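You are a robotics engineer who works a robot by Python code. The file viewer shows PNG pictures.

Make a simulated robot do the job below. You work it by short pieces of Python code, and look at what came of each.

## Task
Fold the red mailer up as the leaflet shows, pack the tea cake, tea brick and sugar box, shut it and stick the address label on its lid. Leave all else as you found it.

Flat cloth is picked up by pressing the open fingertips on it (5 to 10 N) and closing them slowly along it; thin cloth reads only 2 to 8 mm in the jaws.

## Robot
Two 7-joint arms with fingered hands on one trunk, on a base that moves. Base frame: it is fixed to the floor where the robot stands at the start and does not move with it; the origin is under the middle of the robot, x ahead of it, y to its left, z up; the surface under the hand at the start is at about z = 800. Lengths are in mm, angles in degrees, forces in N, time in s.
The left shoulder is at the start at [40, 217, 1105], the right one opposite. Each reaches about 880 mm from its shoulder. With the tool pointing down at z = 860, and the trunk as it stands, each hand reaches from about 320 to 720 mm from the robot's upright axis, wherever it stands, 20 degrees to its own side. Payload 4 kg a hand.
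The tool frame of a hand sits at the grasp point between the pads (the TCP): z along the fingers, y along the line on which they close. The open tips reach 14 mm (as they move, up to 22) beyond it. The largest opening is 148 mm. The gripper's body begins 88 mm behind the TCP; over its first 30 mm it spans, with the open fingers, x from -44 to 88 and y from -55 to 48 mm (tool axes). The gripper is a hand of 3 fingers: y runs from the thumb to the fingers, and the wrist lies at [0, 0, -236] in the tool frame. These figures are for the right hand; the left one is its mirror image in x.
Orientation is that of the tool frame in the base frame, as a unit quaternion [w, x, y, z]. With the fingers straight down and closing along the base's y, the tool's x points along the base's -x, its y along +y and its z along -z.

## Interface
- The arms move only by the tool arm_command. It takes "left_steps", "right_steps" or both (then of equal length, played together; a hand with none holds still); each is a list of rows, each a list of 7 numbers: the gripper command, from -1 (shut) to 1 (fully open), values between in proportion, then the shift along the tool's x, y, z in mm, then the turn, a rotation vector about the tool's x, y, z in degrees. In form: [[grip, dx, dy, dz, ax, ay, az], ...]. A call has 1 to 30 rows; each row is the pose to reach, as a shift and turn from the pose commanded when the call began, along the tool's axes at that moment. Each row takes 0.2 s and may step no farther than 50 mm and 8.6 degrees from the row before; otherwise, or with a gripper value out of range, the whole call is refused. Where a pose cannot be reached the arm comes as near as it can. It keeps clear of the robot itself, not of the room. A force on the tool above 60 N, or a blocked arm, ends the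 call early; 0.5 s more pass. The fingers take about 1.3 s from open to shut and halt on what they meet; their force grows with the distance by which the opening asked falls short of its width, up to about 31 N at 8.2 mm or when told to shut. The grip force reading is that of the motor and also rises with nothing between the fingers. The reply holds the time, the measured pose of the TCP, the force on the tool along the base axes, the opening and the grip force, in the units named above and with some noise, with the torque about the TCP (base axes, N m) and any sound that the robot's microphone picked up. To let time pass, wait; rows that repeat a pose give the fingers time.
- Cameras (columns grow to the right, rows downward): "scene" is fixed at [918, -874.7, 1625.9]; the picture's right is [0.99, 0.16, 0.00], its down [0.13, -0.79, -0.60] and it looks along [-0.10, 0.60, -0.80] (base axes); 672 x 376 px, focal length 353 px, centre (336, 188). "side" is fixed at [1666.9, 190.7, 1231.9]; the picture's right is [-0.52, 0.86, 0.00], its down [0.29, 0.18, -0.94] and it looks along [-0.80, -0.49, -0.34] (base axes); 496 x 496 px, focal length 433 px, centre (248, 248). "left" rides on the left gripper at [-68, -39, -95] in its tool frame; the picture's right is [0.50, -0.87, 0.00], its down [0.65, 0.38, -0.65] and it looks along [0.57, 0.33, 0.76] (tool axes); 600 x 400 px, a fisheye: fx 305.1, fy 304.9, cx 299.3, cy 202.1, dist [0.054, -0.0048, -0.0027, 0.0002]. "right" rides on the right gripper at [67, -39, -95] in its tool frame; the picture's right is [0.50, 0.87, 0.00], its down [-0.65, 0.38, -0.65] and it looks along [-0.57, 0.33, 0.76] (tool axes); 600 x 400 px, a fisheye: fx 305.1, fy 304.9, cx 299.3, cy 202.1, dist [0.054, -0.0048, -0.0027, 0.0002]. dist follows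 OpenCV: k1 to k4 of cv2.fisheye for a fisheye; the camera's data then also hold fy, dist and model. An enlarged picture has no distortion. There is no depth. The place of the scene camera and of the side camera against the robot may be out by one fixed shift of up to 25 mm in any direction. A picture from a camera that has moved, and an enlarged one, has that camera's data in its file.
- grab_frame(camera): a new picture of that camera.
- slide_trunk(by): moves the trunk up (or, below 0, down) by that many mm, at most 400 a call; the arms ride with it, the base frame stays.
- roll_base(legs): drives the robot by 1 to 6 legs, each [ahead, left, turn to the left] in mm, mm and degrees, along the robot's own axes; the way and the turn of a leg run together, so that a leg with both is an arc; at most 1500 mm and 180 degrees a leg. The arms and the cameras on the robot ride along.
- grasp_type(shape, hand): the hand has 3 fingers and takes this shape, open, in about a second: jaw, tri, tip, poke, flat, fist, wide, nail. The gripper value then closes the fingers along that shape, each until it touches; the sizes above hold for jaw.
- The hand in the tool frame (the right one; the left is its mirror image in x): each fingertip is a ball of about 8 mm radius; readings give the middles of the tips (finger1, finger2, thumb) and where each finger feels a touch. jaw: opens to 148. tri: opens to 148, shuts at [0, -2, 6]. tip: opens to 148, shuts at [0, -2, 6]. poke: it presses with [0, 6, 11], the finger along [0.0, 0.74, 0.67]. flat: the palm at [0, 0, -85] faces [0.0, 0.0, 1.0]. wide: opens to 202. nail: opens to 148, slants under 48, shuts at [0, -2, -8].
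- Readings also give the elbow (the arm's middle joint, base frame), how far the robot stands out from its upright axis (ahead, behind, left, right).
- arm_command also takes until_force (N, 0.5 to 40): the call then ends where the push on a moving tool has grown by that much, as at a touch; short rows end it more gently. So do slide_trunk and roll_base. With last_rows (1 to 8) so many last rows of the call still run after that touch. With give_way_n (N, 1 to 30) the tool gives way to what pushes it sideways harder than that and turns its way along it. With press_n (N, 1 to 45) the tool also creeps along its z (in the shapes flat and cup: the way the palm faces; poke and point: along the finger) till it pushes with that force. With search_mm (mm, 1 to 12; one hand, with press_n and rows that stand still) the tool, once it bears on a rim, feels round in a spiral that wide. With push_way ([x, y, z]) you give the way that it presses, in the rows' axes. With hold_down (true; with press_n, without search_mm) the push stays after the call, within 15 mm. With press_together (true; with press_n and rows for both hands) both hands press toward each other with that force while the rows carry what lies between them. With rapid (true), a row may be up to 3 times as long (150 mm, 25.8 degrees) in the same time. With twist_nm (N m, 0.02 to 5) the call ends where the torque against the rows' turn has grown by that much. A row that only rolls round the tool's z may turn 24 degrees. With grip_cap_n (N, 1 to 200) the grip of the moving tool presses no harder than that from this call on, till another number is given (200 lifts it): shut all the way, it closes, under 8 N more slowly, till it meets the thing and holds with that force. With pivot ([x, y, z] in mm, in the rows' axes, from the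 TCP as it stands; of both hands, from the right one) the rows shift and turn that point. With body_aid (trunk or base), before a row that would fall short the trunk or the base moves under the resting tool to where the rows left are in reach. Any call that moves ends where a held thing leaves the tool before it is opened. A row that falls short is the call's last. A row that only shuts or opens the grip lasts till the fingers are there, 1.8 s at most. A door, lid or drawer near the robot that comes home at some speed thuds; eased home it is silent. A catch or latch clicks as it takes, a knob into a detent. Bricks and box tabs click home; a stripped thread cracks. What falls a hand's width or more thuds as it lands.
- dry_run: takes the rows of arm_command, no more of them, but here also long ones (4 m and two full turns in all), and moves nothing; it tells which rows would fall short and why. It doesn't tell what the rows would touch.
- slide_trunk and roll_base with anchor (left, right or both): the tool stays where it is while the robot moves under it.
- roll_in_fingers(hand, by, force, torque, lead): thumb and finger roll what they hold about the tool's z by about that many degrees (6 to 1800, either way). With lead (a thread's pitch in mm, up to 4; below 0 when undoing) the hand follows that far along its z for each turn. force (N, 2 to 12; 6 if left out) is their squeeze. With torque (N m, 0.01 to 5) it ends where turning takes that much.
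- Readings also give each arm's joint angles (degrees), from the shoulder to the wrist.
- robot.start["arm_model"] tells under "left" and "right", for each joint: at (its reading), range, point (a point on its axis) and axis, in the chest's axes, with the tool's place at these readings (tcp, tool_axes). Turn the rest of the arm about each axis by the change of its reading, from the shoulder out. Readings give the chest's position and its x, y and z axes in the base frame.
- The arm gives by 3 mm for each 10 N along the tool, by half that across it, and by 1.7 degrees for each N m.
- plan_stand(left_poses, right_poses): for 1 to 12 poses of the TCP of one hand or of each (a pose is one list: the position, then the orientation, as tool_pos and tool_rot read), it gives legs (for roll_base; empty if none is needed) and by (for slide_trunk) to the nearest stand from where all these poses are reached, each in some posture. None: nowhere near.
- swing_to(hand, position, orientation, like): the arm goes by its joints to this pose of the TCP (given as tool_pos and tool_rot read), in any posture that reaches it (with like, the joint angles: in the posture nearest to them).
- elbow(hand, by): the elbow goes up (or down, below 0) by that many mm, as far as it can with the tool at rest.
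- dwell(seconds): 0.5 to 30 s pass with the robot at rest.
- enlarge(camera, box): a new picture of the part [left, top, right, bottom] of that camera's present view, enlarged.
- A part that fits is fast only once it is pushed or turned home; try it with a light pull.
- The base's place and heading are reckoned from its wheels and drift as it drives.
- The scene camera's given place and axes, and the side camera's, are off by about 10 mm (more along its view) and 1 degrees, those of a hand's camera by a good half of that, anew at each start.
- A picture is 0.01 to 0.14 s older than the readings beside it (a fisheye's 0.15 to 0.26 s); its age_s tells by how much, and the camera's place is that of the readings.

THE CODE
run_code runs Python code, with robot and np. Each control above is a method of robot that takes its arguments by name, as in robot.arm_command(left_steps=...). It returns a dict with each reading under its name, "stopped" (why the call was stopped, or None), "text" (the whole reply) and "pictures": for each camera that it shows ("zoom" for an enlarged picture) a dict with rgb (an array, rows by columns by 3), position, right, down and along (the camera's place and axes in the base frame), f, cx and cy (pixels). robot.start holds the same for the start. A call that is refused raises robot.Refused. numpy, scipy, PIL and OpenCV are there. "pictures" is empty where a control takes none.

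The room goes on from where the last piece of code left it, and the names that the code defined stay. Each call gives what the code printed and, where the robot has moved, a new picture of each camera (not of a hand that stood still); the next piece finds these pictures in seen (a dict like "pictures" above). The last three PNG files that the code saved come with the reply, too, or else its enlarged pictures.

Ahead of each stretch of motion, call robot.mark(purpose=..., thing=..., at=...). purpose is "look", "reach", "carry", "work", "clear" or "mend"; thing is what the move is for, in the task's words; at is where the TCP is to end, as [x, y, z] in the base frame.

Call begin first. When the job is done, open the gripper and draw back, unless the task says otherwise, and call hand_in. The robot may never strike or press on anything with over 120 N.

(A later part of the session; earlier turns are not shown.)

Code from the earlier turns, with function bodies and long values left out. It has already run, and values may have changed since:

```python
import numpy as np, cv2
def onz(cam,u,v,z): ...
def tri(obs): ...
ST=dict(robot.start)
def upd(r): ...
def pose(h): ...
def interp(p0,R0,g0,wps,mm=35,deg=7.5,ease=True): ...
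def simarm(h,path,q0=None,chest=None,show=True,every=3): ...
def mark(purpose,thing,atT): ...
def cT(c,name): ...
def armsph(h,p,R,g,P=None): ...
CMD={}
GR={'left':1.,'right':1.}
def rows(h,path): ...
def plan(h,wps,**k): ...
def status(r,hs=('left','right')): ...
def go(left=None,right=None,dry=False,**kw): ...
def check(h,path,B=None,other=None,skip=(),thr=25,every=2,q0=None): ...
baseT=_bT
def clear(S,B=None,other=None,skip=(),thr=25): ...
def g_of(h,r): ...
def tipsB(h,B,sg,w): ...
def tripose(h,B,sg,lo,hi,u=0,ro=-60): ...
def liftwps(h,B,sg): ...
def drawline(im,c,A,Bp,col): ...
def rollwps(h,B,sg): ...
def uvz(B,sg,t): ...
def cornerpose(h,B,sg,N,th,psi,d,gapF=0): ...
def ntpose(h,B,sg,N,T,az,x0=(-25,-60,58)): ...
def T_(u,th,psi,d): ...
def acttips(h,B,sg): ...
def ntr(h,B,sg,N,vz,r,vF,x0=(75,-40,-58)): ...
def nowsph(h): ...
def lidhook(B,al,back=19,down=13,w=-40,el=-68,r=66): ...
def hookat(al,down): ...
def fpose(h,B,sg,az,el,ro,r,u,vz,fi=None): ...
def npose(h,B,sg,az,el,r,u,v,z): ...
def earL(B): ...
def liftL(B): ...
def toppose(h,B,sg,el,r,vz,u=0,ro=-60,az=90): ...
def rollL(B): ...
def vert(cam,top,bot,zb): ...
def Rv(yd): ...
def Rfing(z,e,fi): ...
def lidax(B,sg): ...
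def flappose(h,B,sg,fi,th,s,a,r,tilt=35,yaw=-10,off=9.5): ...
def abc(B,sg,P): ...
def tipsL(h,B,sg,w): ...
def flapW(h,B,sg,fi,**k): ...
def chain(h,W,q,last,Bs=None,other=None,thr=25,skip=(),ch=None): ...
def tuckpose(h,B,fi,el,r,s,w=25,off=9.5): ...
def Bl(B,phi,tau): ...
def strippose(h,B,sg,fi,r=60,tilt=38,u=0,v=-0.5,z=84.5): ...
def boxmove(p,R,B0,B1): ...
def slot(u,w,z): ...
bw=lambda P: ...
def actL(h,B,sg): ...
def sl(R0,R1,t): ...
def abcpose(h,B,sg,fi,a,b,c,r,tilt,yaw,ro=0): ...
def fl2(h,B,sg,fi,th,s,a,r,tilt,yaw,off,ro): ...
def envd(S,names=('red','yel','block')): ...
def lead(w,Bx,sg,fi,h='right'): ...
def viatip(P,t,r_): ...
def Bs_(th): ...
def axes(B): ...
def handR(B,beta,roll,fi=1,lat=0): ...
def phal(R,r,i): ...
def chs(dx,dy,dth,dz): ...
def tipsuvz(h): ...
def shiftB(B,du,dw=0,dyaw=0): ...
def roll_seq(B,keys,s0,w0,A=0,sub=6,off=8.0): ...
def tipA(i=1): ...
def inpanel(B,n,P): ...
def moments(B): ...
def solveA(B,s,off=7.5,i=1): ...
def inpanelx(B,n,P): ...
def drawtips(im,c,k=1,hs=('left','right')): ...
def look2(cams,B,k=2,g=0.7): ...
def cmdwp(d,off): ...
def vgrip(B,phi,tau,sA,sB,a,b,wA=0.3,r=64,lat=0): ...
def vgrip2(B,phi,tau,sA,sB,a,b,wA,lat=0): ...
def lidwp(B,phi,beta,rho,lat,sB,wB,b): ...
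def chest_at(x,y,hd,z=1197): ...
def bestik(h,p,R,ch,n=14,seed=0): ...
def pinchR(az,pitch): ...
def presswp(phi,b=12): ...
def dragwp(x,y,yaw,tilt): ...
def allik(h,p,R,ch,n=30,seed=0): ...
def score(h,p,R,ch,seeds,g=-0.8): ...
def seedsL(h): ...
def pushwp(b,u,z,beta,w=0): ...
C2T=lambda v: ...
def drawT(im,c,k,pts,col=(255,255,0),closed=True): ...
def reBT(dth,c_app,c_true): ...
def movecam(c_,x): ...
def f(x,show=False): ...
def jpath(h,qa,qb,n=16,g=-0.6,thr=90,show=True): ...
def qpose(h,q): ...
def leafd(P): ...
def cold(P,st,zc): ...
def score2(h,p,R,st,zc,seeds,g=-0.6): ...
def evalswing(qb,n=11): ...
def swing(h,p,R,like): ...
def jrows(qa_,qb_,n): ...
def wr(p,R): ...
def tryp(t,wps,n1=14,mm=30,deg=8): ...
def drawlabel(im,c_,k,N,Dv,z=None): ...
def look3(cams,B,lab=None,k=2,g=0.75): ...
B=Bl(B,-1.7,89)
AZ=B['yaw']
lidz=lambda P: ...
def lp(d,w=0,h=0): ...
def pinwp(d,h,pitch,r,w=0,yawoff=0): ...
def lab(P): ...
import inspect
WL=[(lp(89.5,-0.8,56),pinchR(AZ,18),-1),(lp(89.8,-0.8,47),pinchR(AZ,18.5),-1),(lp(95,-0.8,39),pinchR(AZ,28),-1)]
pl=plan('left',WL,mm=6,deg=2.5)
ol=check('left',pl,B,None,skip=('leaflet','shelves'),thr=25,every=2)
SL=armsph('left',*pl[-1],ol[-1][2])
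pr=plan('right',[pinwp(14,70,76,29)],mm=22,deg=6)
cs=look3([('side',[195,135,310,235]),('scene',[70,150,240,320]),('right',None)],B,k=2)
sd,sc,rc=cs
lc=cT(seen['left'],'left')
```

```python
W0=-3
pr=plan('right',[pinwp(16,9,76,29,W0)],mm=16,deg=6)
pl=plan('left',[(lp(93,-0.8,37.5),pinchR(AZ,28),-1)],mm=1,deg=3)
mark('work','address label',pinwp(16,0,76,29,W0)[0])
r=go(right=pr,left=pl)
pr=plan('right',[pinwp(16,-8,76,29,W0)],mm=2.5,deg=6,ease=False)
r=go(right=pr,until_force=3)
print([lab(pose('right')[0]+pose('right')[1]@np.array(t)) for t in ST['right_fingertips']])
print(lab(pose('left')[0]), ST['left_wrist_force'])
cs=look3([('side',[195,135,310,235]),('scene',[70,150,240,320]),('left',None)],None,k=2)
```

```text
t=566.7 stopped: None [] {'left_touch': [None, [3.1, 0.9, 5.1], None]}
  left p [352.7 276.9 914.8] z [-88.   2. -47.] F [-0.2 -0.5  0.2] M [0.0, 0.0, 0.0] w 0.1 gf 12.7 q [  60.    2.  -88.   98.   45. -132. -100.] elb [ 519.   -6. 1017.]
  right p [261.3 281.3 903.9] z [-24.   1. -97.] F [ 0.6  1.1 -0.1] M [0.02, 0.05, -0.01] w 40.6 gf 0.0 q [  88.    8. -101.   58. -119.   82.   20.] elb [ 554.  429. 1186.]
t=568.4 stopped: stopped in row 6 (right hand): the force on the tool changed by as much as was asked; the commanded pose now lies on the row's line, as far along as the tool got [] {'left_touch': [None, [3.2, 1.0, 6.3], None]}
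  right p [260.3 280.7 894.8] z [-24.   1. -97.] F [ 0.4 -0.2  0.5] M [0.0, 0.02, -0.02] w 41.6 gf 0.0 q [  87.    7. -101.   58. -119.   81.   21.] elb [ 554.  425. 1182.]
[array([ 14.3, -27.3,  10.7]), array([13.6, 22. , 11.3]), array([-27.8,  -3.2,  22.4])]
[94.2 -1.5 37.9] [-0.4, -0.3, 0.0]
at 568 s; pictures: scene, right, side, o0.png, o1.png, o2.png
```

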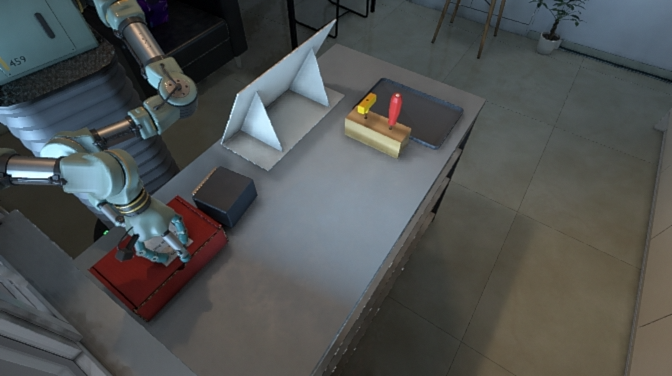

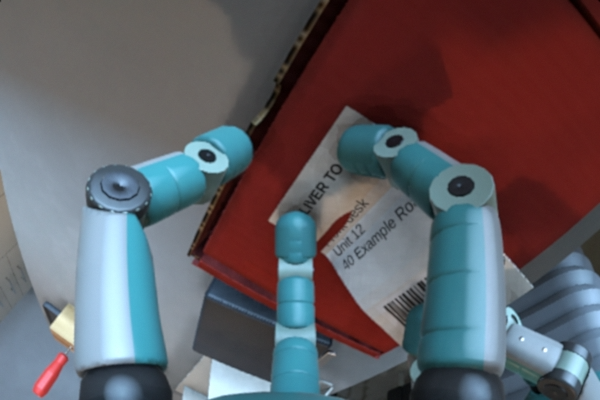

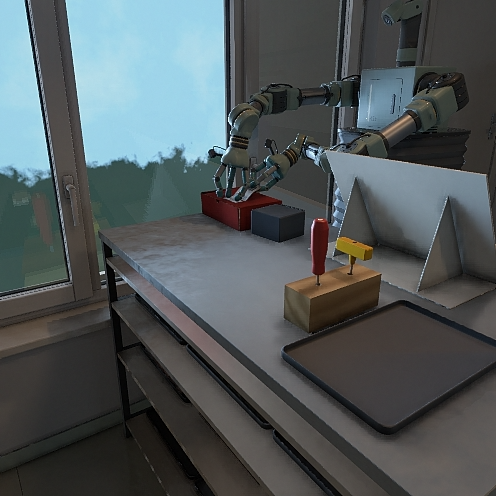

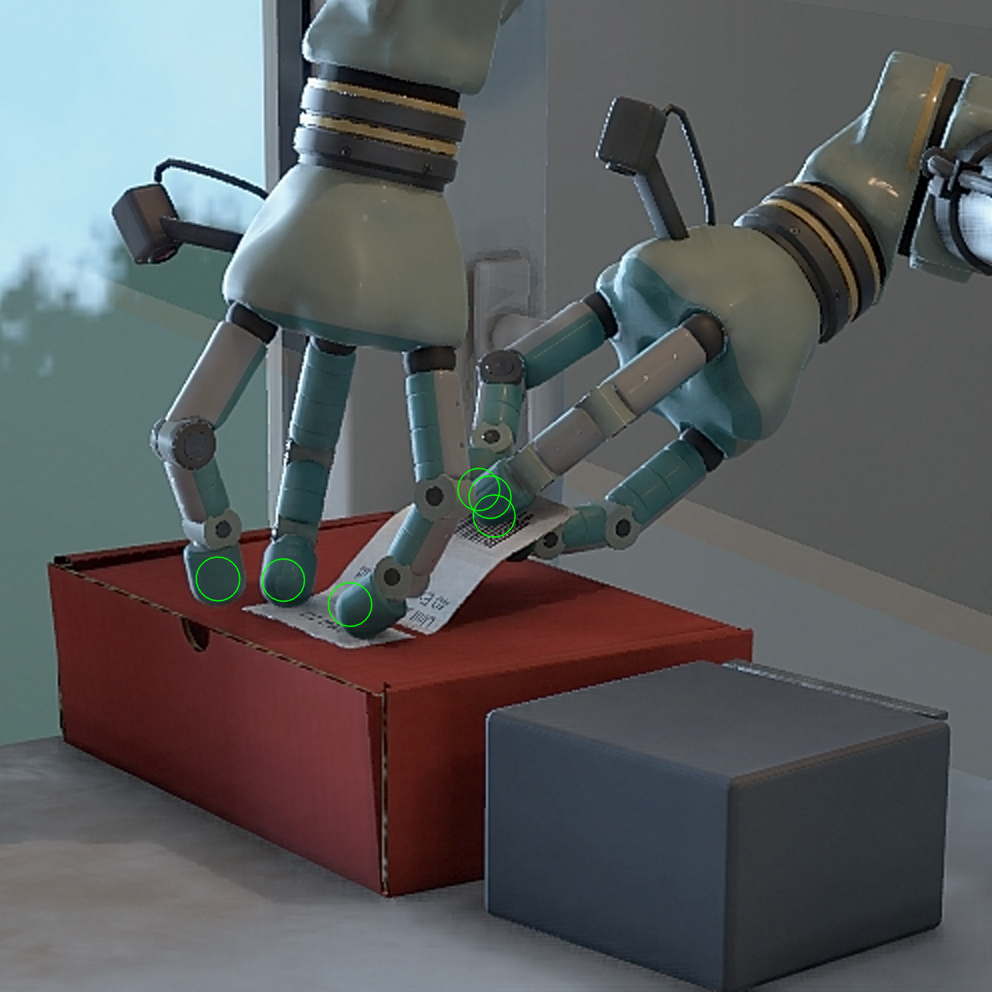

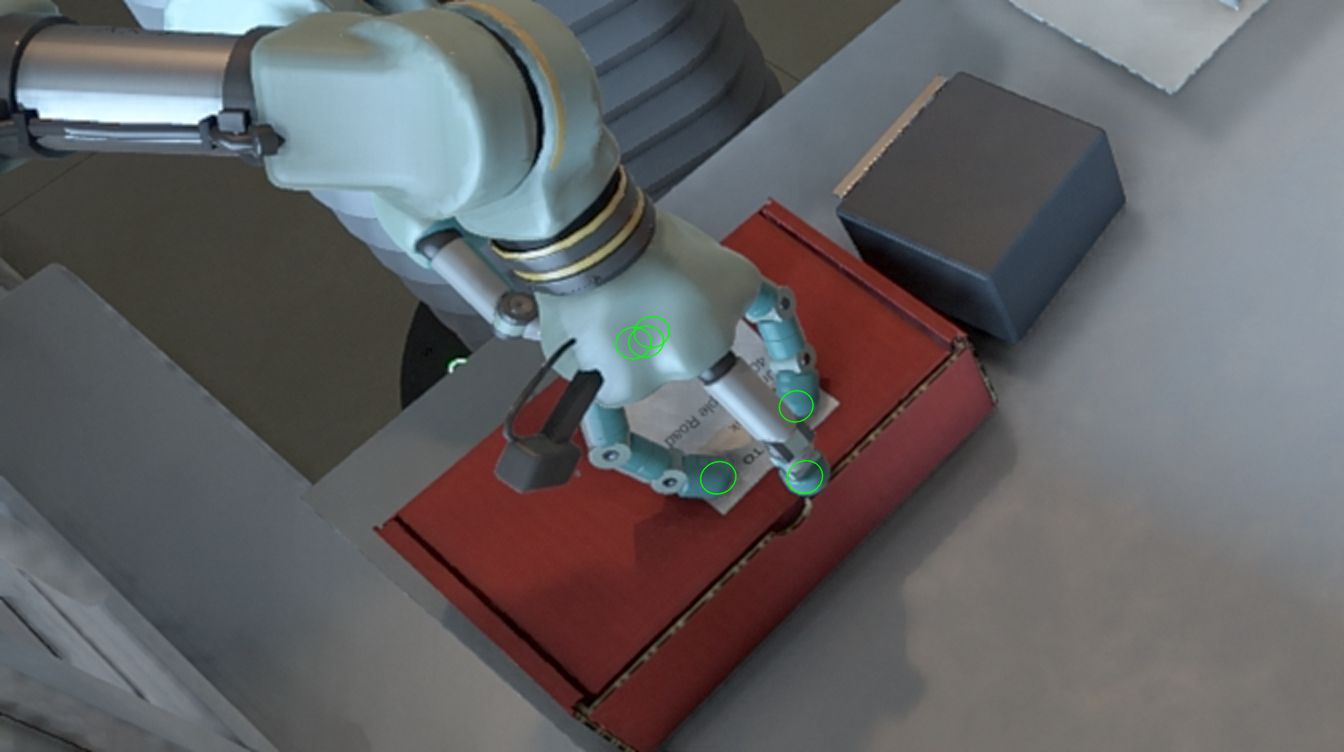

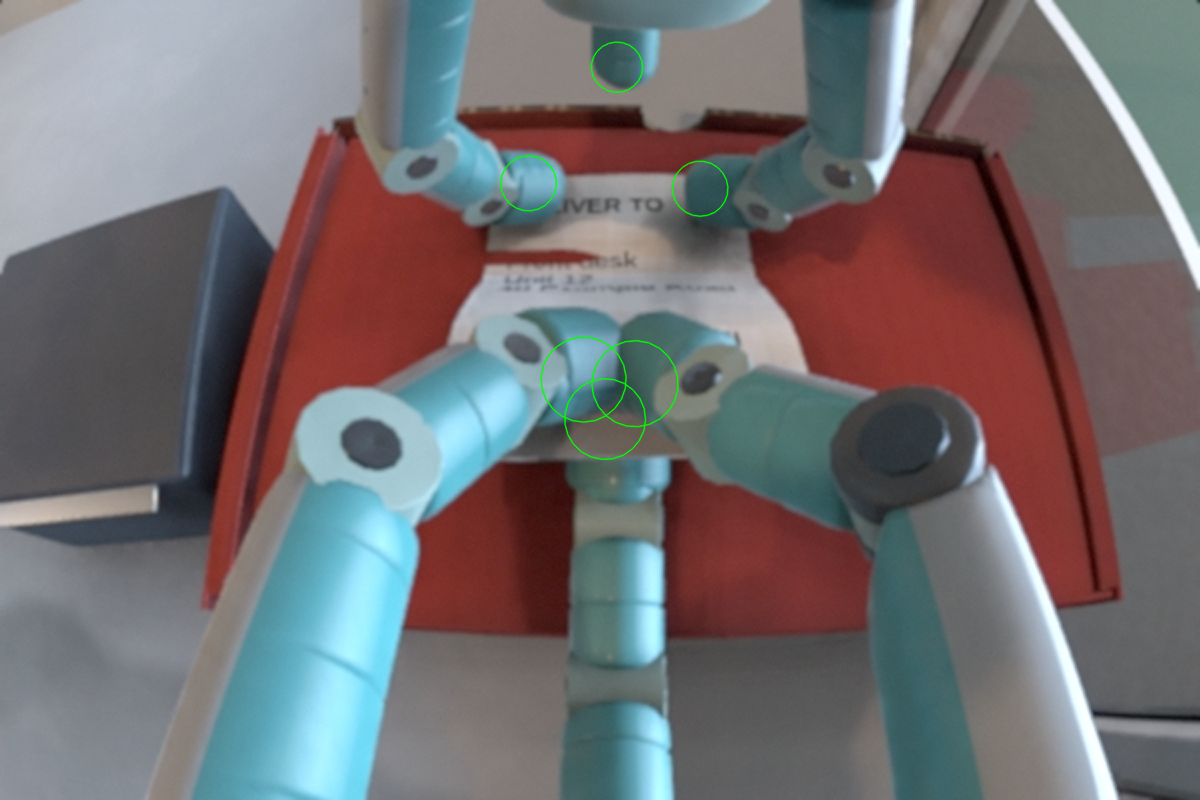

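```python
CMD.pop('right',None)
SR=nowsph('right')
def Lw(P,az,pitch,r): return (np.array(P,float),pinchR(az,pitch),g_of('left',r))
W1=[Lw(lp(95,-1,39.5),AZ,28,14),Lw(lp(128,0,50),AZ,28,16),Lw(lp(140,50,95),AZ-6,35,25),Lw([400,110,1060],AZ-20,45,60)]
pl=plan('left',W1,mm=22,deg=6)
print(len(pl))
ol=check('left',pl,B,SR,skip=('shelves',),thr=45,every=1)
go(left=pl,dry=True)
print(baseT())
```

```text
13
0 [357. 276. 918.] [  60.    2.  -88.   98.   46. -132. -100.] elb [ 518.   -5. 1019.]  leaflet/elbow:-4 lid/f1:9 rear/f1:9 other:body/th:45
1 [381. 275. 925.] [  57.    1.  -85.  102.   48. -140.  -98.] elb [ 529.   -1. 1002.]  leaflet/elbow:4 lid/f1:19 rear/f1:19
2 [390. 271. 934.] [  56.    1.  -82.  106.   51. -144.  -98.] elb [531.  -6. 997.]  leaflet/elbow:1 rear/f1:29 lid/f1:29
3 [394. 255. 949.] [  55.    4.  -78.  111.   55. -147. -100.] elb [529. -21. 995.]  leaflet/elbow:-12 lid/tip1:42 rear/tip1:42
4 [396. 235. 964.] [  54.    6.  -73.  117.   61. -151. -102.] elb [528. -38. 992.]  leaflet/elbow:-24
5 [397. 218. 978.] [  53.    8.  -69.  122.   67. -155. -103.] elb [527. -53. 991.]  leaflet/elbow:-30
6 [398. 202. 992.] [  53.   10.  -65.  125.   74. -158. -104.] elb [524. -66. 993.]  leaflet/elbow:-33
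7 [ 399.  185. 1005.] [  55.   13.  -62.  129.   82. -161. -102.] elb [ 516.  -84. 1005.]  leaflet/elbow:-41
8 [ 399.  169. 1018.] [  58.   17.  -61.  132.   89. -161. -101.] elb [ 506. -103. 1022.]  leaflet/elbow:-51
9 [ 400.  152. 1030.] [  59.   19.  -57.  134.   96. -161. -102.] elb [ 502. -121. 1033.]  leaflet/elbow:-55
10 [ 400.  135. 1043.] [  60.   22.  -53.  136.  101. -161. -105.] elb [ 500. -138. 1041.]  leaflet/elbow:-57
11 [ 400.  117. 1055.] [  60.   24.  -48.  137.  107. -160. -107.] elb [ 500. -155. 1048.]  leaflet/elbow:-57
12 [ 400.  110. 1060.] [  60.   25.  -46.  137.  110. -160. -108.] elb [ 500. -161. 1051.]  leaflet/elbow:-57
every row is in reach
left fingertips at the last pose, as now bent (base frame): [[467.0, -351.0, 1057.0], [458.0, -349.0, 1050.0], [460.0, -358.0, 1058.0]]
[ 908.5  118.6 -191. ]
at 568 s; pictures: scene, side
```

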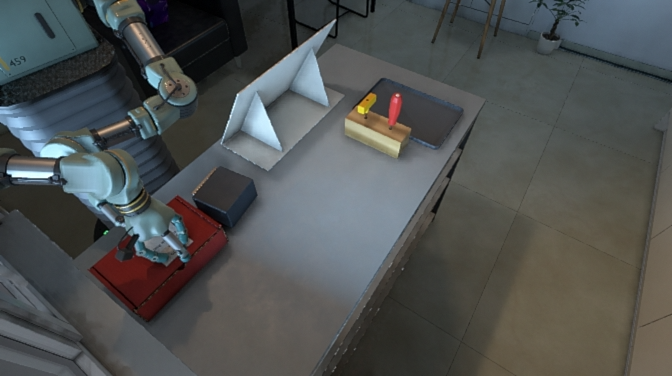

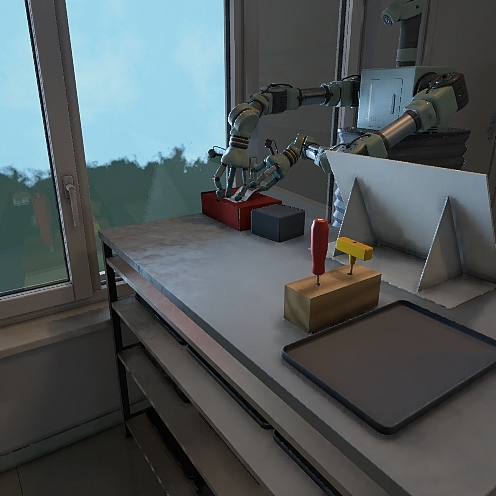

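```python
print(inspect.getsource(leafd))
for end,az,pt in (([400,110,1060],AZ-20,45),([345,95,1080],AZ-5,35),([360,110,1090],AZ,40)):
    W1=[Lw(lp(95,-1,39.5),AZ,28,14),Lw(lp(128,0,50),AZ,28,16),Lw(lp(136,55,105),AZ,33,25),Lw(end,az,pt,60)]
    pl=plan('left',W1,mm=22,deg=6)
    o=simarm('left',pl,show=False)
    print(end)
    for i in range(0,len(pl),2):
        S=armsph('left',*pl[i],o[i][2])
        print('  ',i,pl[i][0].round(),o[i][0].round(),'elb',o[i][2][3].round(),'leaf',np.round(leafd(S)) if np.isscalar(leafd(S)) else leafd(S),clear(S,B,SR,('leaflet','shelves'),50))
```

```text
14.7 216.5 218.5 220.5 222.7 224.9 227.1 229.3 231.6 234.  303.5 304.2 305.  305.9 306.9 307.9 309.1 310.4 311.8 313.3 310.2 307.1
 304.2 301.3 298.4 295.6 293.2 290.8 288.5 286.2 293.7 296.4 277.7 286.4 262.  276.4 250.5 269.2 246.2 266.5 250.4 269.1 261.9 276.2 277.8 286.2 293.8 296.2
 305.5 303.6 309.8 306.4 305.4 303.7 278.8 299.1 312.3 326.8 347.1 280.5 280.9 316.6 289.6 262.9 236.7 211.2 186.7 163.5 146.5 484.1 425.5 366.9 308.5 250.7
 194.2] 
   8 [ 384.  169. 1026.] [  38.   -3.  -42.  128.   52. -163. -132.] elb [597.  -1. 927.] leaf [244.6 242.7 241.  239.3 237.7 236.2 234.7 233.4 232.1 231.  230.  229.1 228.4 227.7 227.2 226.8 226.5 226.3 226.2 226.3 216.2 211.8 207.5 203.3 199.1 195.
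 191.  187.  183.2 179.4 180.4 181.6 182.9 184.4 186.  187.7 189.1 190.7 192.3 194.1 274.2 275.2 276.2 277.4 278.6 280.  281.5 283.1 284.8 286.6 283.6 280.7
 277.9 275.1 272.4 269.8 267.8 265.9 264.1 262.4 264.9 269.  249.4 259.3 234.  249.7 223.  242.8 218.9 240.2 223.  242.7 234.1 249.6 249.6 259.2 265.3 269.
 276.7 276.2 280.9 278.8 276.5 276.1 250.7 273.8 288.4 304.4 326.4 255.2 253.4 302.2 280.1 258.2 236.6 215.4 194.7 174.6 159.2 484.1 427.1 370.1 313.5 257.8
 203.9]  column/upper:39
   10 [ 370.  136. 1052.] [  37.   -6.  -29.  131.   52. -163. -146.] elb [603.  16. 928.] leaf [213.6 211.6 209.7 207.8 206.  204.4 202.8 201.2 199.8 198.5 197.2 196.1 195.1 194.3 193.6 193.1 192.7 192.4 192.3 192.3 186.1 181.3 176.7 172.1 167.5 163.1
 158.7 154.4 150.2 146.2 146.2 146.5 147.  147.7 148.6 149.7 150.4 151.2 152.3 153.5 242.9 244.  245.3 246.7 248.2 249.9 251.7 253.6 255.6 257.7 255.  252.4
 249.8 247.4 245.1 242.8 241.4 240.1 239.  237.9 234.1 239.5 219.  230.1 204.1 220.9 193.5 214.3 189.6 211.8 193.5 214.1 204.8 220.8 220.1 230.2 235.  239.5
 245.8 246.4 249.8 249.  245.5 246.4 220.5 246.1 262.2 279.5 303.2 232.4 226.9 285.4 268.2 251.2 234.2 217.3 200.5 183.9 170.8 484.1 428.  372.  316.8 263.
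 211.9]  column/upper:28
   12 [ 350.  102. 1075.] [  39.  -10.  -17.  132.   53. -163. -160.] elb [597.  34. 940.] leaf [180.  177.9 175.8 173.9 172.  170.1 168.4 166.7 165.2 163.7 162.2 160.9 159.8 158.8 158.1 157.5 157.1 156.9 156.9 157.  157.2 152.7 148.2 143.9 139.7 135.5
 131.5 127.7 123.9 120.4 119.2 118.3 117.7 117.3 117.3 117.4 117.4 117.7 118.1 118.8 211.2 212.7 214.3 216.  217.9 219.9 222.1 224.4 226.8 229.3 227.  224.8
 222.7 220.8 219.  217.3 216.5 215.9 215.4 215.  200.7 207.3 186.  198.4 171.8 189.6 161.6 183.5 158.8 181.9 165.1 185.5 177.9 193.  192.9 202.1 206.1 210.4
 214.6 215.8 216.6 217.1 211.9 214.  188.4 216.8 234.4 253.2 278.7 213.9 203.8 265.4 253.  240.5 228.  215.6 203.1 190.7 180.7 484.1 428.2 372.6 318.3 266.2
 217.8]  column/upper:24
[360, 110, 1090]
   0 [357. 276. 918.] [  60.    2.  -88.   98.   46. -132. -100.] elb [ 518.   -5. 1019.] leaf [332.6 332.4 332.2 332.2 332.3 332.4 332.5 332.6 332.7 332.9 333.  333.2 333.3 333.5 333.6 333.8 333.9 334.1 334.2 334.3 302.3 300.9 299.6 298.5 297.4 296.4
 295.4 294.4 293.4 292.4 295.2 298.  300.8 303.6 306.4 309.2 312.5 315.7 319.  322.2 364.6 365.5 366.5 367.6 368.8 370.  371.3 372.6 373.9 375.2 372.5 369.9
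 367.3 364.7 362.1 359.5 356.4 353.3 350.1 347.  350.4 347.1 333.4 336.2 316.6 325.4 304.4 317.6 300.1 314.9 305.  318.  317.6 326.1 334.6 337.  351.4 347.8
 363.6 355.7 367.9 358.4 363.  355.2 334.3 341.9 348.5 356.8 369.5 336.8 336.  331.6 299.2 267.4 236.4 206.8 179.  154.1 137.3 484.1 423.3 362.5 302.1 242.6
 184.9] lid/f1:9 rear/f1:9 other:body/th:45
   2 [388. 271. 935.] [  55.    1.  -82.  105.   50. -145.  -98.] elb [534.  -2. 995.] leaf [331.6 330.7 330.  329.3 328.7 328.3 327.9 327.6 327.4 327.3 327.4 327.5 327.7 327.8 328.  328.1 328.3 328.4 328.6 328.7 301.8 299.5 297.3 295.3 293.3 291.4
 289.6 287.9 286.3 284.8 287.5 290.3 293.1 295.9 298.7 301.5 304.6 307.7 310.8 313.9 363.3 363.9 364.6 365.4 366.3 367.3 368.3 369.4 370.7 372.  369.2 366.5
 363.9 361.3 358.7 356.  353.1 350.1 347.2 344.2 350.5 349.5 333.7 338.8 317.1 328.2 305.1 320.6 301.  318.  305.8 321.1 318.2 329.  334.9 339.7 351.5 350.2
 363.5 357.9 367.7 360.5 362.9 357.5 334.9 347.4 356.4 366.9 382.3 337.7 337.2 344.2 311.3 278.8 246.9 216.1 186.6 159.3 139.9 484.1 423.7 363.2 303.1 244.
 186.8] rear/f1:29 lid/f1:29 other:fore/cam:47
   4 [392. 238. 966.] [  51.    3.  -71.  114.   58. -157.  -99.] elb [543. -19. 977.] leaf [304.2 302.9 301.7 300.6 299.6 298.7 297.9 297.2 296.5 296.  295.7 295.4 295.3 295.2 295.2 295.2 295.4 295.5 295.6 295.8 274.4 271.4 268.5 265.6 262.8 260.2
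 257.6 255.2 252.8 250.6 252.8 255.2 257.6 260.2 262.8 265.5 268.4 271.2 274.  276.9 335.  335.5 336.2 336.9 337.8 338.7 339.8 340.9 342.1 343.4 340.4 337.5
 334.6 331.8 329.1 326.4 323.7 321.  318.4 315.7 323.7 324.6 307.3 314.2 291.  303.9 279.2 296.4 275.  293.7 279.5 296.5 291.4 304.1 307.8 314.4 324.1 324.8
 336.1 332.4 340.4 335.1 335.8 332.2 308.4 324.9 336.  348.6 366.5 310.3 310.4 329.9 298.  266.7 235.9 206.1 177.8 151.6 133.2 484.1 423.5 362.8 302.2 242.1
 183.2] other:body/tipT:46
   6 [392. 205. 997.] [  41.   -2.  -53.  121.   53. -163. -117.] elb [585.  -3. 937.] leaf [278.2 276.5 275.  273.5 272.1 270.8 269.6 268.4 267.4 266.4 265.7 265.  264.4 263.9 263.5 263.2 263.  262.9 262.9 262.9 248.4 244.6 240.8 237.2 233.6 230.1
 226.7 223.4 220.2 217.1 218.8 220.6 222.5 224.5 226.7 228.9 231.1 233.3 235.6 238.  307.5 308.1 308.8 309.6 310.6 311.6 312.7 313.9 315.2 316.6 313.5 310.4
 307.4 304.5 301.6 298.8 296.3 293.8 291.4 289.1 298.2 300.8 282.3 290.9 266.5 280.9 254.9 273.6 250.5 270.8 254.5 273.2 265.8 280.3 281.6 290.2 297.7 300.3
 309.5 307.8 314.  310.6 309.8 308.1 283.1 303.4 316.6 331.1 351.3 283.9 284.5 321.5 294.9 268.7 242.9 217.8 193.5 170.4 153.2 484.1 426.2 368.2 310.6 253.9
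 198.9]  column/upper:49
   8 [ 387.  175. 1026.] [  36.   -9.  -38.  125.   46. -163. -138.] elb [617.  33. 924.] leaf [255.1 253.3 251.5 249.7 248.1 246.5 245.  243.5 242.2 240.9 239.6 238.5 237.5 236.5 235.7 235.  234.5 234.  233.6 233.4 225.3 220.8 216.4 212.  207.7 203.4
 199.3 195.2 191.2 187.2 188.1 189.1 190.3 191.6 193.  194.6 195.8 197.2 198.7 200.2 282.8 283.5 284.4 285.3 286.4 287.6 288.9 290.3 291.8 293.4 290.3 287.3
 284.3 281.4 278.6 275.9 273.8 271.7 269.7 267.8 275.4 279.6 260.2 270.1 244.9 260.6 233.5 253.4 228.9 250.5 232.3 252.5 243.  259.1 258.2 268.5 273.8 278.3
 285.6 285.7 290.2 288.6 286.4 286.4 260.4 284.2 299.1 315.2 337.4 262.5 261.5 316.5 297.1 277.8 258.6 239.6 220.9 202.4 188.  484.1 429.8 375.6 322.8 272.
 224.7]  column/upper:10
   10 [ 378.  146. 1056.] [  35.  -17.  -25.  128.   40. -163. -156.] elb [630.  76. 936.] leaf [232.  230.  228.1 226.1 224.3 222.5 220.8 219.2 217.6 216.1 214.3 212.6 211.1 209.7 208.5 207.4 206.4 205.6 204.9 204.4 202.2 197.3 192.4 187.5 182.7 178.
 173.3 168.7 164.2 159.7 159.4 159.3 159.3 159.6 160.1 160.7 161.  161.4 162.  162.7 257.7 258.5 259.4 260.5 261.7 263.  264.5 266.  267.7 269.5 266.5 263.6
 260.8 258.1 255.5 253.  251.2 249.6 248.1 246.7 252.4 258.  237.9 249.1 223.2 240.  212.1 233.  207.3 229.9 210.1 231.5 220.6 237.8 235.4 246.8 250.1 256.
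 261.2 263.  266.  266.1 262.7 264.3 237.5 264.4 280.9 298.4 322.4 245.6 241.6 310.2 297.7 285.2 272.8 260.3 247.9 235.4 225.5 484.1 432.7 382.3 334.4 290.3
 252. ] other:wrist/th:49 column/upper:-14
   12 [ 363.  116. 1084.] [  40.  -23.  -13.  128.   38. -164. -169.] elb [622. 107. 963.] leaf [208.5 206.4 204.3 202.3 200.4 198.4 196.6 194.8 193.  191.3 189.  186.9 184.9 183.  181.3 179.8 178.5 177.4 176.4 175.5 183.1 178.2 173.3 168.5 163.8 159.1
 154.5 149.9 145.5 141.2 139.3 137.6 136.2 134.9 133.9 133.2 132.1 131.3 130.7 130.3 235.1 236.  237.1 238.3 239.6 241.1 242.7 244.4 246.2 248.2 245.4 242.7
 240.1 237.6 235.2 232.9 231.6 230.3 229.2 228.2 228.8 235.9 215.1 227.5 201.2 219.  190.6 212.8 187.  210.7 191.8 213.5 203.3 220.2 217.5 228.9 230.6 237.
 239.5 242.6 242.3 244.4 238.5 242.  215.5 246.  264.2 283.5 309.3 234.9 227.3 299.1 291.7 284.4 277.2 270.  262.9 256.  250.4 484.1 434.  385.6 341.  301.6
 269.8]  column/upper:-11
at 568 s; pictures: none, as the robot has not moved
```

```python
for mid,end,az,pt in (((134,45,90,42),[370,110,1010],AZ-15,70),((134,45,90,42),[350,110,1000],AZ-25,65),((134,45,90,45),[380,120,1030],AZ-10,80)):
    W1=[Lw(lp(95,-1,39.5),AZ,28,14),Lw(lp(128,0,49),AZ,31,16),Lw(lp(*mid[:3]),AZ-3,mid[3],22),Lw(end,az,pt,60)]
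    pl=plan('left',W1,mm=22,deg=6)
    o=simarm('left',pl,show=False)
    print(end,len(pl))
    for i in list(range(0,len(pl),2))+[len(pl)-1]:
        S=armsph('left',*pl[i],o[i][2])
        print('  ',i,pl[i][0].round(),o[i][0].round(),'elb',o[i][2][3].round(),'leaf %.0f'%leafd(S).min(),clear(S,B,SR,('leaflet','shelves'),50))
```

```text
[370, 110, 1010] 12
   0 [357. 276. 918.] [  60.    2.  -87.   98.   46. -132. -100.] elb [ 518.   -5. 1019.] leaf 137 lid/f1:10 rear/f1:10 other:body/th:45
   2 [388. 270. 934.] [  56.    1.  -79.  105.   55. -145.  -99.] elb [531.  -4. 999.] leaf 139 lid/f1:30 rear/f1:30 other:fore/cam:41
   4 [391. 235. 965.] [  52.    3.  -65.  114.   72. -159. -100.] elb [535. -22. 987.] leaf 130 other:fore/cam:36
   6 [389. 199. 984.] [  60.   10.  -63.  118.   98. -164.  -92.] elb [ 501.  -63. 1031.] leaf 119 other:wrist/cam:38
   8 [383. 161. 999.] [  63.   16.  -56.  118.  114. -164.  -97.] elb [ 490.  -98. 1053.] leaf 120 
   10 [ 373.  119. 1009.] [  64.   21.  -49.  113.  127. -164. -105.] elb [ 487. -132. 1069.] leaf 124 
   11 [ 370.  110. 1010.] [  65.   22.  -48.  112.  129. -164. -107.] elb [ 487. -138. 1071.] leaf 115 
[350, 110, 1000] 12
   0 [357. 276. 918.] [  60.    2.  -87.   98.   46. -132. -100.] elb [ 518.   -5. 1019.] leaf 137 lid/f1:10 rear/f1:10 other:body/th:45
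   2 [388. 270. 934.] [  56.    1.  -79.  105.   55. -145.  -99.] elb [531.  -4. 999.] leaf 139 lid/f1:30 rear/f1:30 other:fore/cam:40
   4 [391. 234. 966.] [  52.    3.  -65.  114.   73. -160. -100.] elb [535. -23. 987.] leaf 130 other:fore/cam:36
   6 [387. 199. 981.] [  55.   10.  -58.  119.   91. -162. -102.] elb [ 515.  -62. 1007.] leaf 119 other:wrist/cam:39
   8 [375. 160. 994.] [  55.   14.  -48.  119.  104. -162. -113.] elb [ 511.  -94. 1014.] leaf 118 
   10 [ 355.  119. 1000.] [  56.   18.  -38.  114.  115. -162. -126.] elb [ 508. -123. 1022.] leaf 120 
   11 [ 350.  110. 1000.] [  56.   19.  -37.  112.  117. -162. -129.] elb [ 508. -128. 1024.] leaf 119 
[380, 120, 1030] 12
   0 [357. 276. 918.] [  60.    2.  -87.   98.   46. -132. -100.] elb [ 518.   -5. 1019.] leaf 137 lid/f1:10 rear/f1:10 other:body/th:45
   2 [388. 270. 934.] [  55.    1.  -79.  105.   56. -145.  -99.] elb [531.  -4. 999.] leaf 139 lid/f1:30 rear/f1:30 other:fore/cam:39
   4 [391. 234. 965.] [  54.    4.  -64.  113.   79. -161.  -97.] elb [529. -23. 995.] leaf 129 other:fore/cam:32
   6 [390. 200. 988.] [  65.   11.  -64.  115.  107. -162.  -88.] elb [ 489.  -62. 1058.] leaf 121 other:wrist/cam:29
   8 [ 387.  165. 1010.] [  70.   16.  -59.  111.  125. -162.  -91.] elb [ 476.  -93. 1090.] leaf 127 other:wrist/cam:42
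   10 [ 382.  128. 1027.] [  74.   20.  -55.  104.  139. -162.  -98.] elb [ 470. -121. 1118.] leaf 133 
   11 [ 380.  120. 1030.] [  74.   21.  -55.  103.  142. -162.  -99.] elb [ 470. -126. 1124.] leaf 126
at 568 s; pictures: none, as the robot has not moved
```

```python
for mid,end,az,pt in (((134,45,85,30,-8),[385,125,1000],AZ-35,35),((134,45,85,30,-8),[360,130,1000],AZ-30,40)):
    W1=[Lw(lp(95,-1,39.5),AZ,28,14),Lw(lp(128,0,49),AZ,28,16),Lw(lp(*mid[:3]),AZ+mid[4],mid[3],22),Lw(end,az,pt,60)]
    pl=plan('left',W1,mm=22,deg=6)
    o=simarm('left',pl,show=False)
    print(end,len(pl))
    for i in list(range(0,len(pl),2))+[len(pl)-1]:
        S=armsph('left',*pl[i],o[i][2])
        print('  ',i,pl[i][0].round(),o[i][0].round(),'elb',o[i][2][3].round(),'leaf %.0f'%leafd(S).min(),clear(S,B,SR,('leaflet','shelves'),70))
print(robot.dry_run(left_steps=rows('left',pl))['text'])
```

```text
[385, 125, 1000] 11
   0 [357. 276. 918.] [  60.    2.  -88.   98.   46. -132. -100.] elb [ 518.   -5. 1019.] leaf 137 lid/f1:9 rear/f1:9 other:body/th:45
   2 [388. 270. 934.] [  56.    2.  -84.  106.   50. -142.  -99.] elb [ 528.  -10. 1000.] leaf 135 lid/f1:28 rear/f1:28 other:fore/cam:50
   4 [391. 232. 962.] [  58.   10.  -81.  119.   55. -142. -103.] elb [ 512.  -60. 1013.] leaf 119 other:body/tipT:50 rear/tip1:54 lid/tip1:54
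   6 [391. 195. 980.] [  65.   22.  -83.  129.   55. -126. -113.] elb [ 493. -131. 1055.] leaf 123 other:body/tipT:59 lid/tip1:62 rear/tip1:62 dustp/tip1:62 stripp/tip1:63 innerp/tip1:63 sidep/tip1:64 earRp/tip1:66
   8 [388. 155. 994.] [  70.   35.  -83.  135.   52. -103. -130.] elb [ 499. -212. 1095.] leaf 148 disp/tip1:68
   10 [ 385.  125. 1000.] [  72.   45.  -83.  136.   51.  -85. -145.] elb [ 520. -268. 1117.] leaf 124 disp/tip1:66
   10 [ 385.  125. 1000.] [  72.   45.  -83.  136.   51.  -85. -145.] elb [ 520. -268. 1117.] leaf 124 disp/tip1:66
[360, 130, 1000] 11
   0 [357. 276. 918.] [  60.    2.  -88.   98.   46. -132. -100.] elb [ 518.   -5. 1019.] leaf 137 lid/f1:9 rear/f1:9 other:body/th:45
   2 [388. 270. 933.] [  56.    2.  -84.  106.   50. -142.  -99.] elb [ 528.  -10. 1000.] leaf 135 lid/f1:28 rear/f1:28 other:fore/cam:50
   4 [391. 232. 962.] [  58.   10.  -81.  119.   55. -142. -103.] elb [ 512.  -60. 1012.] leaf 119 other:body/tipT:50 rear/tip1:54 lid/tip1:54
   6 [387. 196. 980.] [  64.   20.  -81.  127.   58. -129. -113.] elb [ 493. -122. 1051.] leaf 122 other:body/tipT:54 lid/tip1:61 rear/tip1:61 dustp/tip1:62 stripp/tip1:63 innerp/tip1:63 sidep/tip1:64 earRp/tip1:66
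   8 [374. 158. 994.] [  69.   32.  -79.  131.   60. -109. -130.] elb [ 494. -193. 1089.] leaf 141 other:body/tipT:64 disp/tip1:66 sidep/tip1:69 stripp/tip1:69 rear/tip1:70
   10 [ 360.  130. 1000.] [  71.   40.  -76.  130.   62.  -94. -145.] elb [ 507. -241. 1109.] leaf 129 disp/tip1:65
   10 [ 360.  130. 1000.] [  71.   40.  -76.  130.   62.  -94. -145.] elb [ 507. -241. 1109.] leaf 129 disp/tip1:65
every row is in reach
left fingertips at the last pose, as now bent (base frame): [[496.0, -387.0, 998.0], [488.0, -385.0, 990.0], [487.0, -393.0, 999.0]]
at 568 s; pictures: scene, side
```

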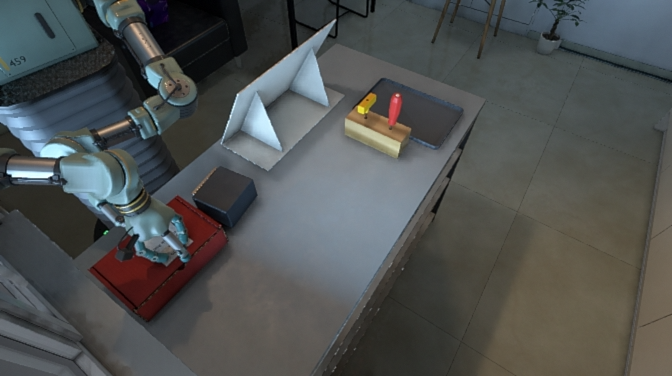

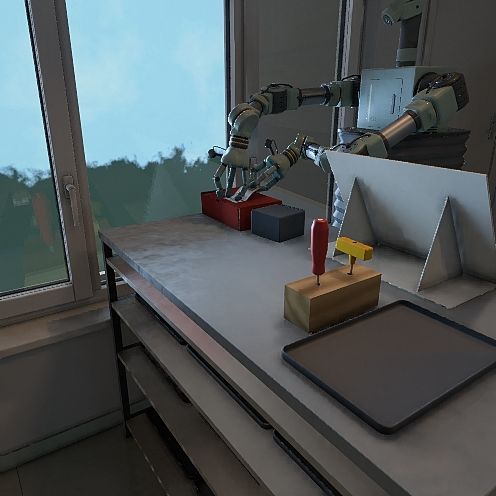

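```python
p,R=pose('right')
dn=(R.T@np.array([0,0,-1.])).round(3).tolist()
mark('work','address label',p)
r=upd(robot.arm_command(right_steps=[[float(GR['right']),0,0,0,0,0,0]]*4,press_n=5,hold_down=True,push_way=dn));status(r,['right']);CMD.pop('right',None)
mark('clear','address label',lp(130,0,49))
pl=[Lw(lp(93.5,-0.8,38.5),AZ,28,14.5)]+interp(*Lw(lp(93.5,-0.8,38.5),AZ,28,14.5),[Lw(lp(130,0,49),AZ,28,16)],mm=10,deg=6)
r=go(left=pl)
status(r,['right'])
cs=look3([('side',[195,135,310,235]),('scene',[70,150,240,320]),('left',None)],None,k=2)
```

```text
t=569.3 stopped: None [] {'left_touch': [None, [3.1, 0.3, 6.2], None], 'right_touch': [[21.7, 18.8, 14.3], [-22.3, 18.7, 14.3], None]}
  right p [262.4 280.7 893.1] z [-24.   1. -97.] F [ 1.5 -0.9  6.5] M [0.03, -0.16, 0.01] w 42.0 gf 0.0 q [  87.    7. -101.   57. -119.   81.   20.] elb [ 556.  428. 1180.]
t=571.1 stopped: None [] {'left_touch': [None, [7.7, 4.7, 4.7], None], 'right_touch': [[21.9, 18.4, 15.6], [-21.2, 18.4, 15.5], None]}
  left p [390.9 273.7 927.3] z [-88.   2. -47.] F [0.1 0.  0.9] M [0.0, 0.0, -0.04] w 16.5 gf 0.1 q [  54.    0.  -83.  104.   48. -145.  -97.] elb [538.   3. 987.]
t=571.1 stopped: None [] {'left_touch': [None, [7.7, 4.7, 4.7], None], 'right_touch': [[21.9, 18.4, 15.6], [-21.2, 18.4, 15.5], None]}
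  right p [260.6 281.6 892.4] z [-24.   1. -97.] F [ 1.5 -0.3  4.7] M [-0.07, -0.13, 0.05] w 41.6 gf 0.0 q [  87.    7. -101.   57. -119.   81.   20.] elb [ 555.  427. 1176.]
at 571 s; pictures: scene, left, side, o0.png, o1.png, o2.png
```

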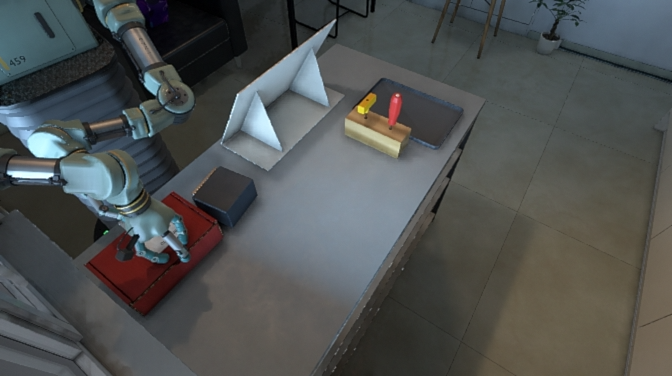

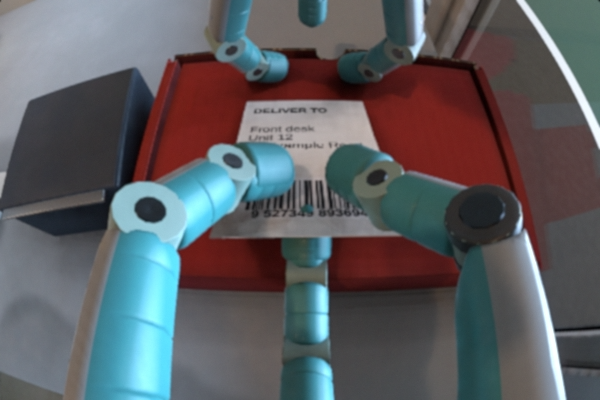

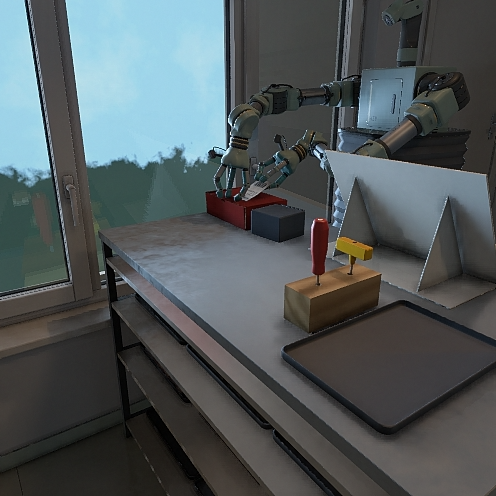

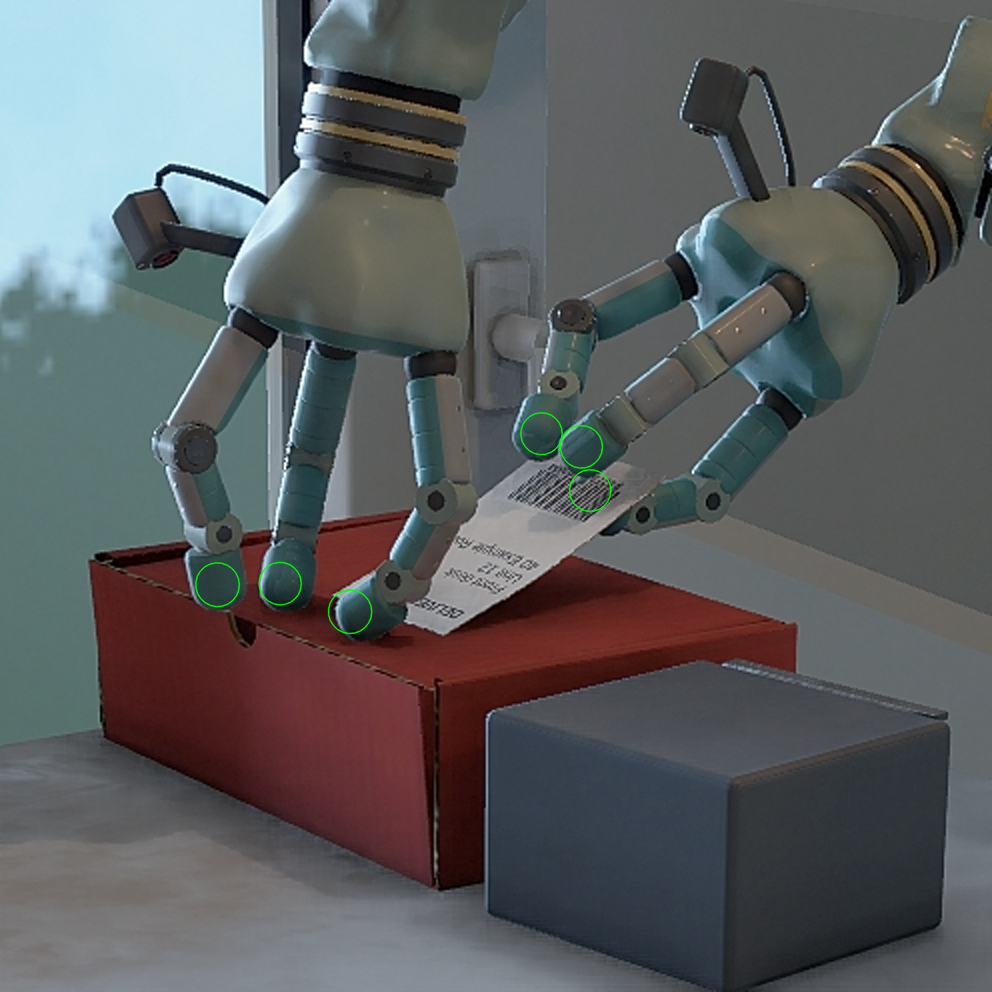

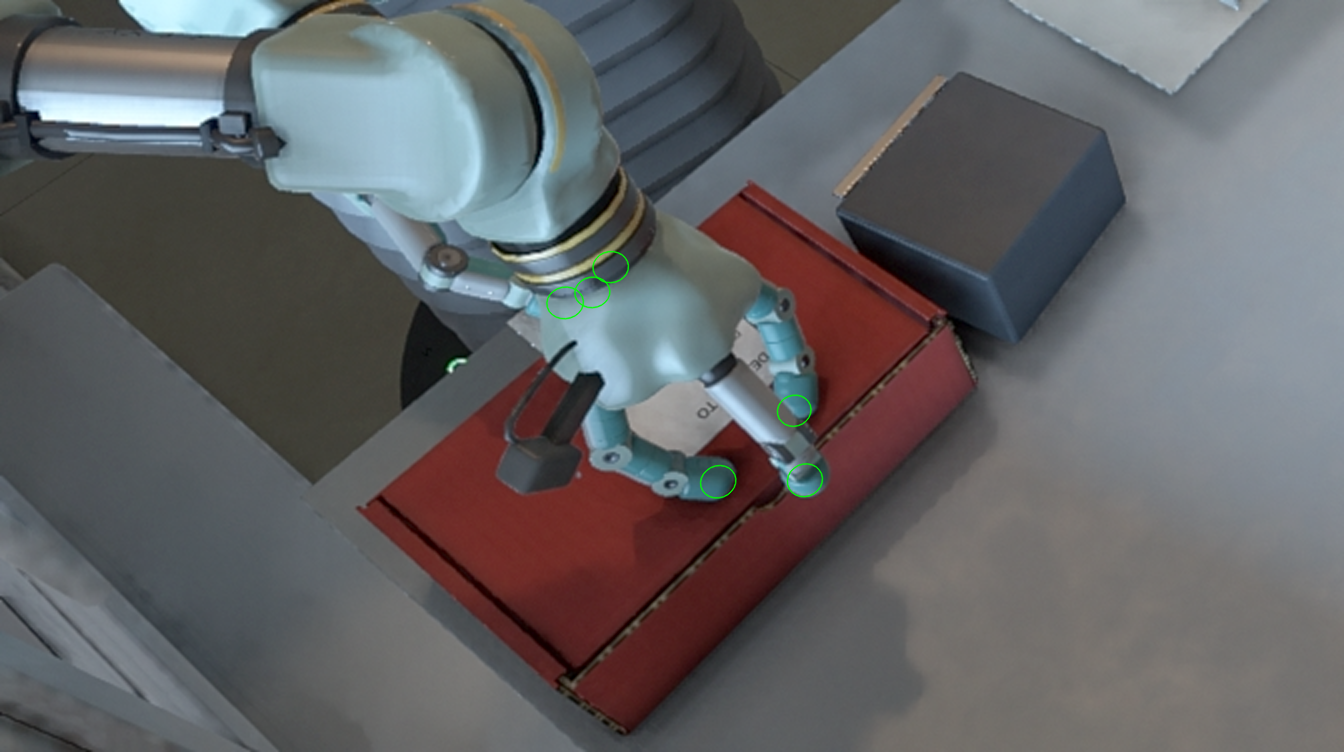

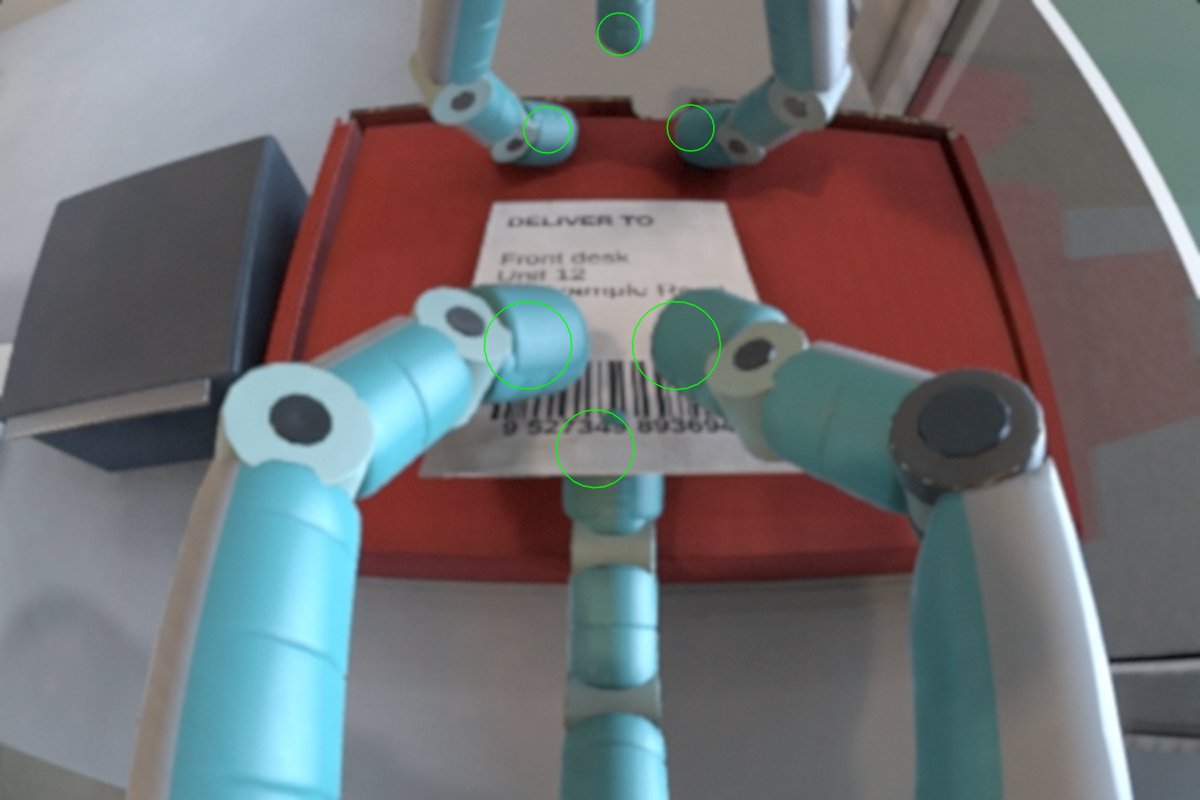

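```python
print(ST['text'][:1500])
cs2=look3([('left',[220,130,400,280]),('side',[245,170,280,205]),('right',None)],None,k=2)
```

```text
clock: 571.1
left_tool_pos: [403.9, -504.5, 927.3]
left_tool_rot: [0.457, -0.036, 0.856, -0.24]
left_wrist_force: [-0.1, 0.0, 0.9]
left_wrist_torque: [0.0, 0.0, -0.04]
left_width: 16.5
left_gripper_force: 0.1
left_shape: jaw
left_fingertips: [[-13.3, 6.9, 6.8], [13.8, 8.4, 4.8], [-0.3, -16.7, 6.5]]
left_touch: [-, [7.7, 4.7, 4.7], -]
left_joint angles: [54.1, 0.2, -83.2, 104.1, 48.0, -144.6, -97.1]
left_elbow: [378.8, -197.2, 987.2]
right_tool_pos: [520.0, -564.3, 892.4]
right_tool_rot: [0.065, -0.531, 0.839, -0.103]
right_wrist_force: [-1.2, 0.9, 4.7]
right_still pressing with: 5
right_wrist_torque: [0.12, 0.09, 0.05]
right_width: 41.6
right_gripper_force: 0.0
right_shape: wide
right_fingertips: [[25.0, 13.3, 5.7], [-23.8, 14.6, 6.5], [0.5, -28.9, 6.3]]
right_touch: [[21.9, 18.4, 15.6], [-21.2, 18.4, 15.5], -]
right_joint angles: [87.1, 7.3, -101.1, 57.4, -119.2, 80.8, 20.4]
right_elbow: [191.7, -579.0, 1176.4]
left joints allow a turn about the tool's z of: [110.0, -130.0]
trunk travel left (down, up): [-372.0, 134.0]
robot x, y, heading: [-7.3, -153.9, -34.8]
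stands out: [724.0, 276.0, 276.0, 309.0]
chest position: [-2.4, -159.5, 1201.4]
chest axes: [[0.8221, -0.5693, -0.0042], [0.5693, 0.8221, 0.0004], [0.0032, -0.0027, 1.0]]
at 571 s; pictures: o0.png, o1.png, o2.png
```

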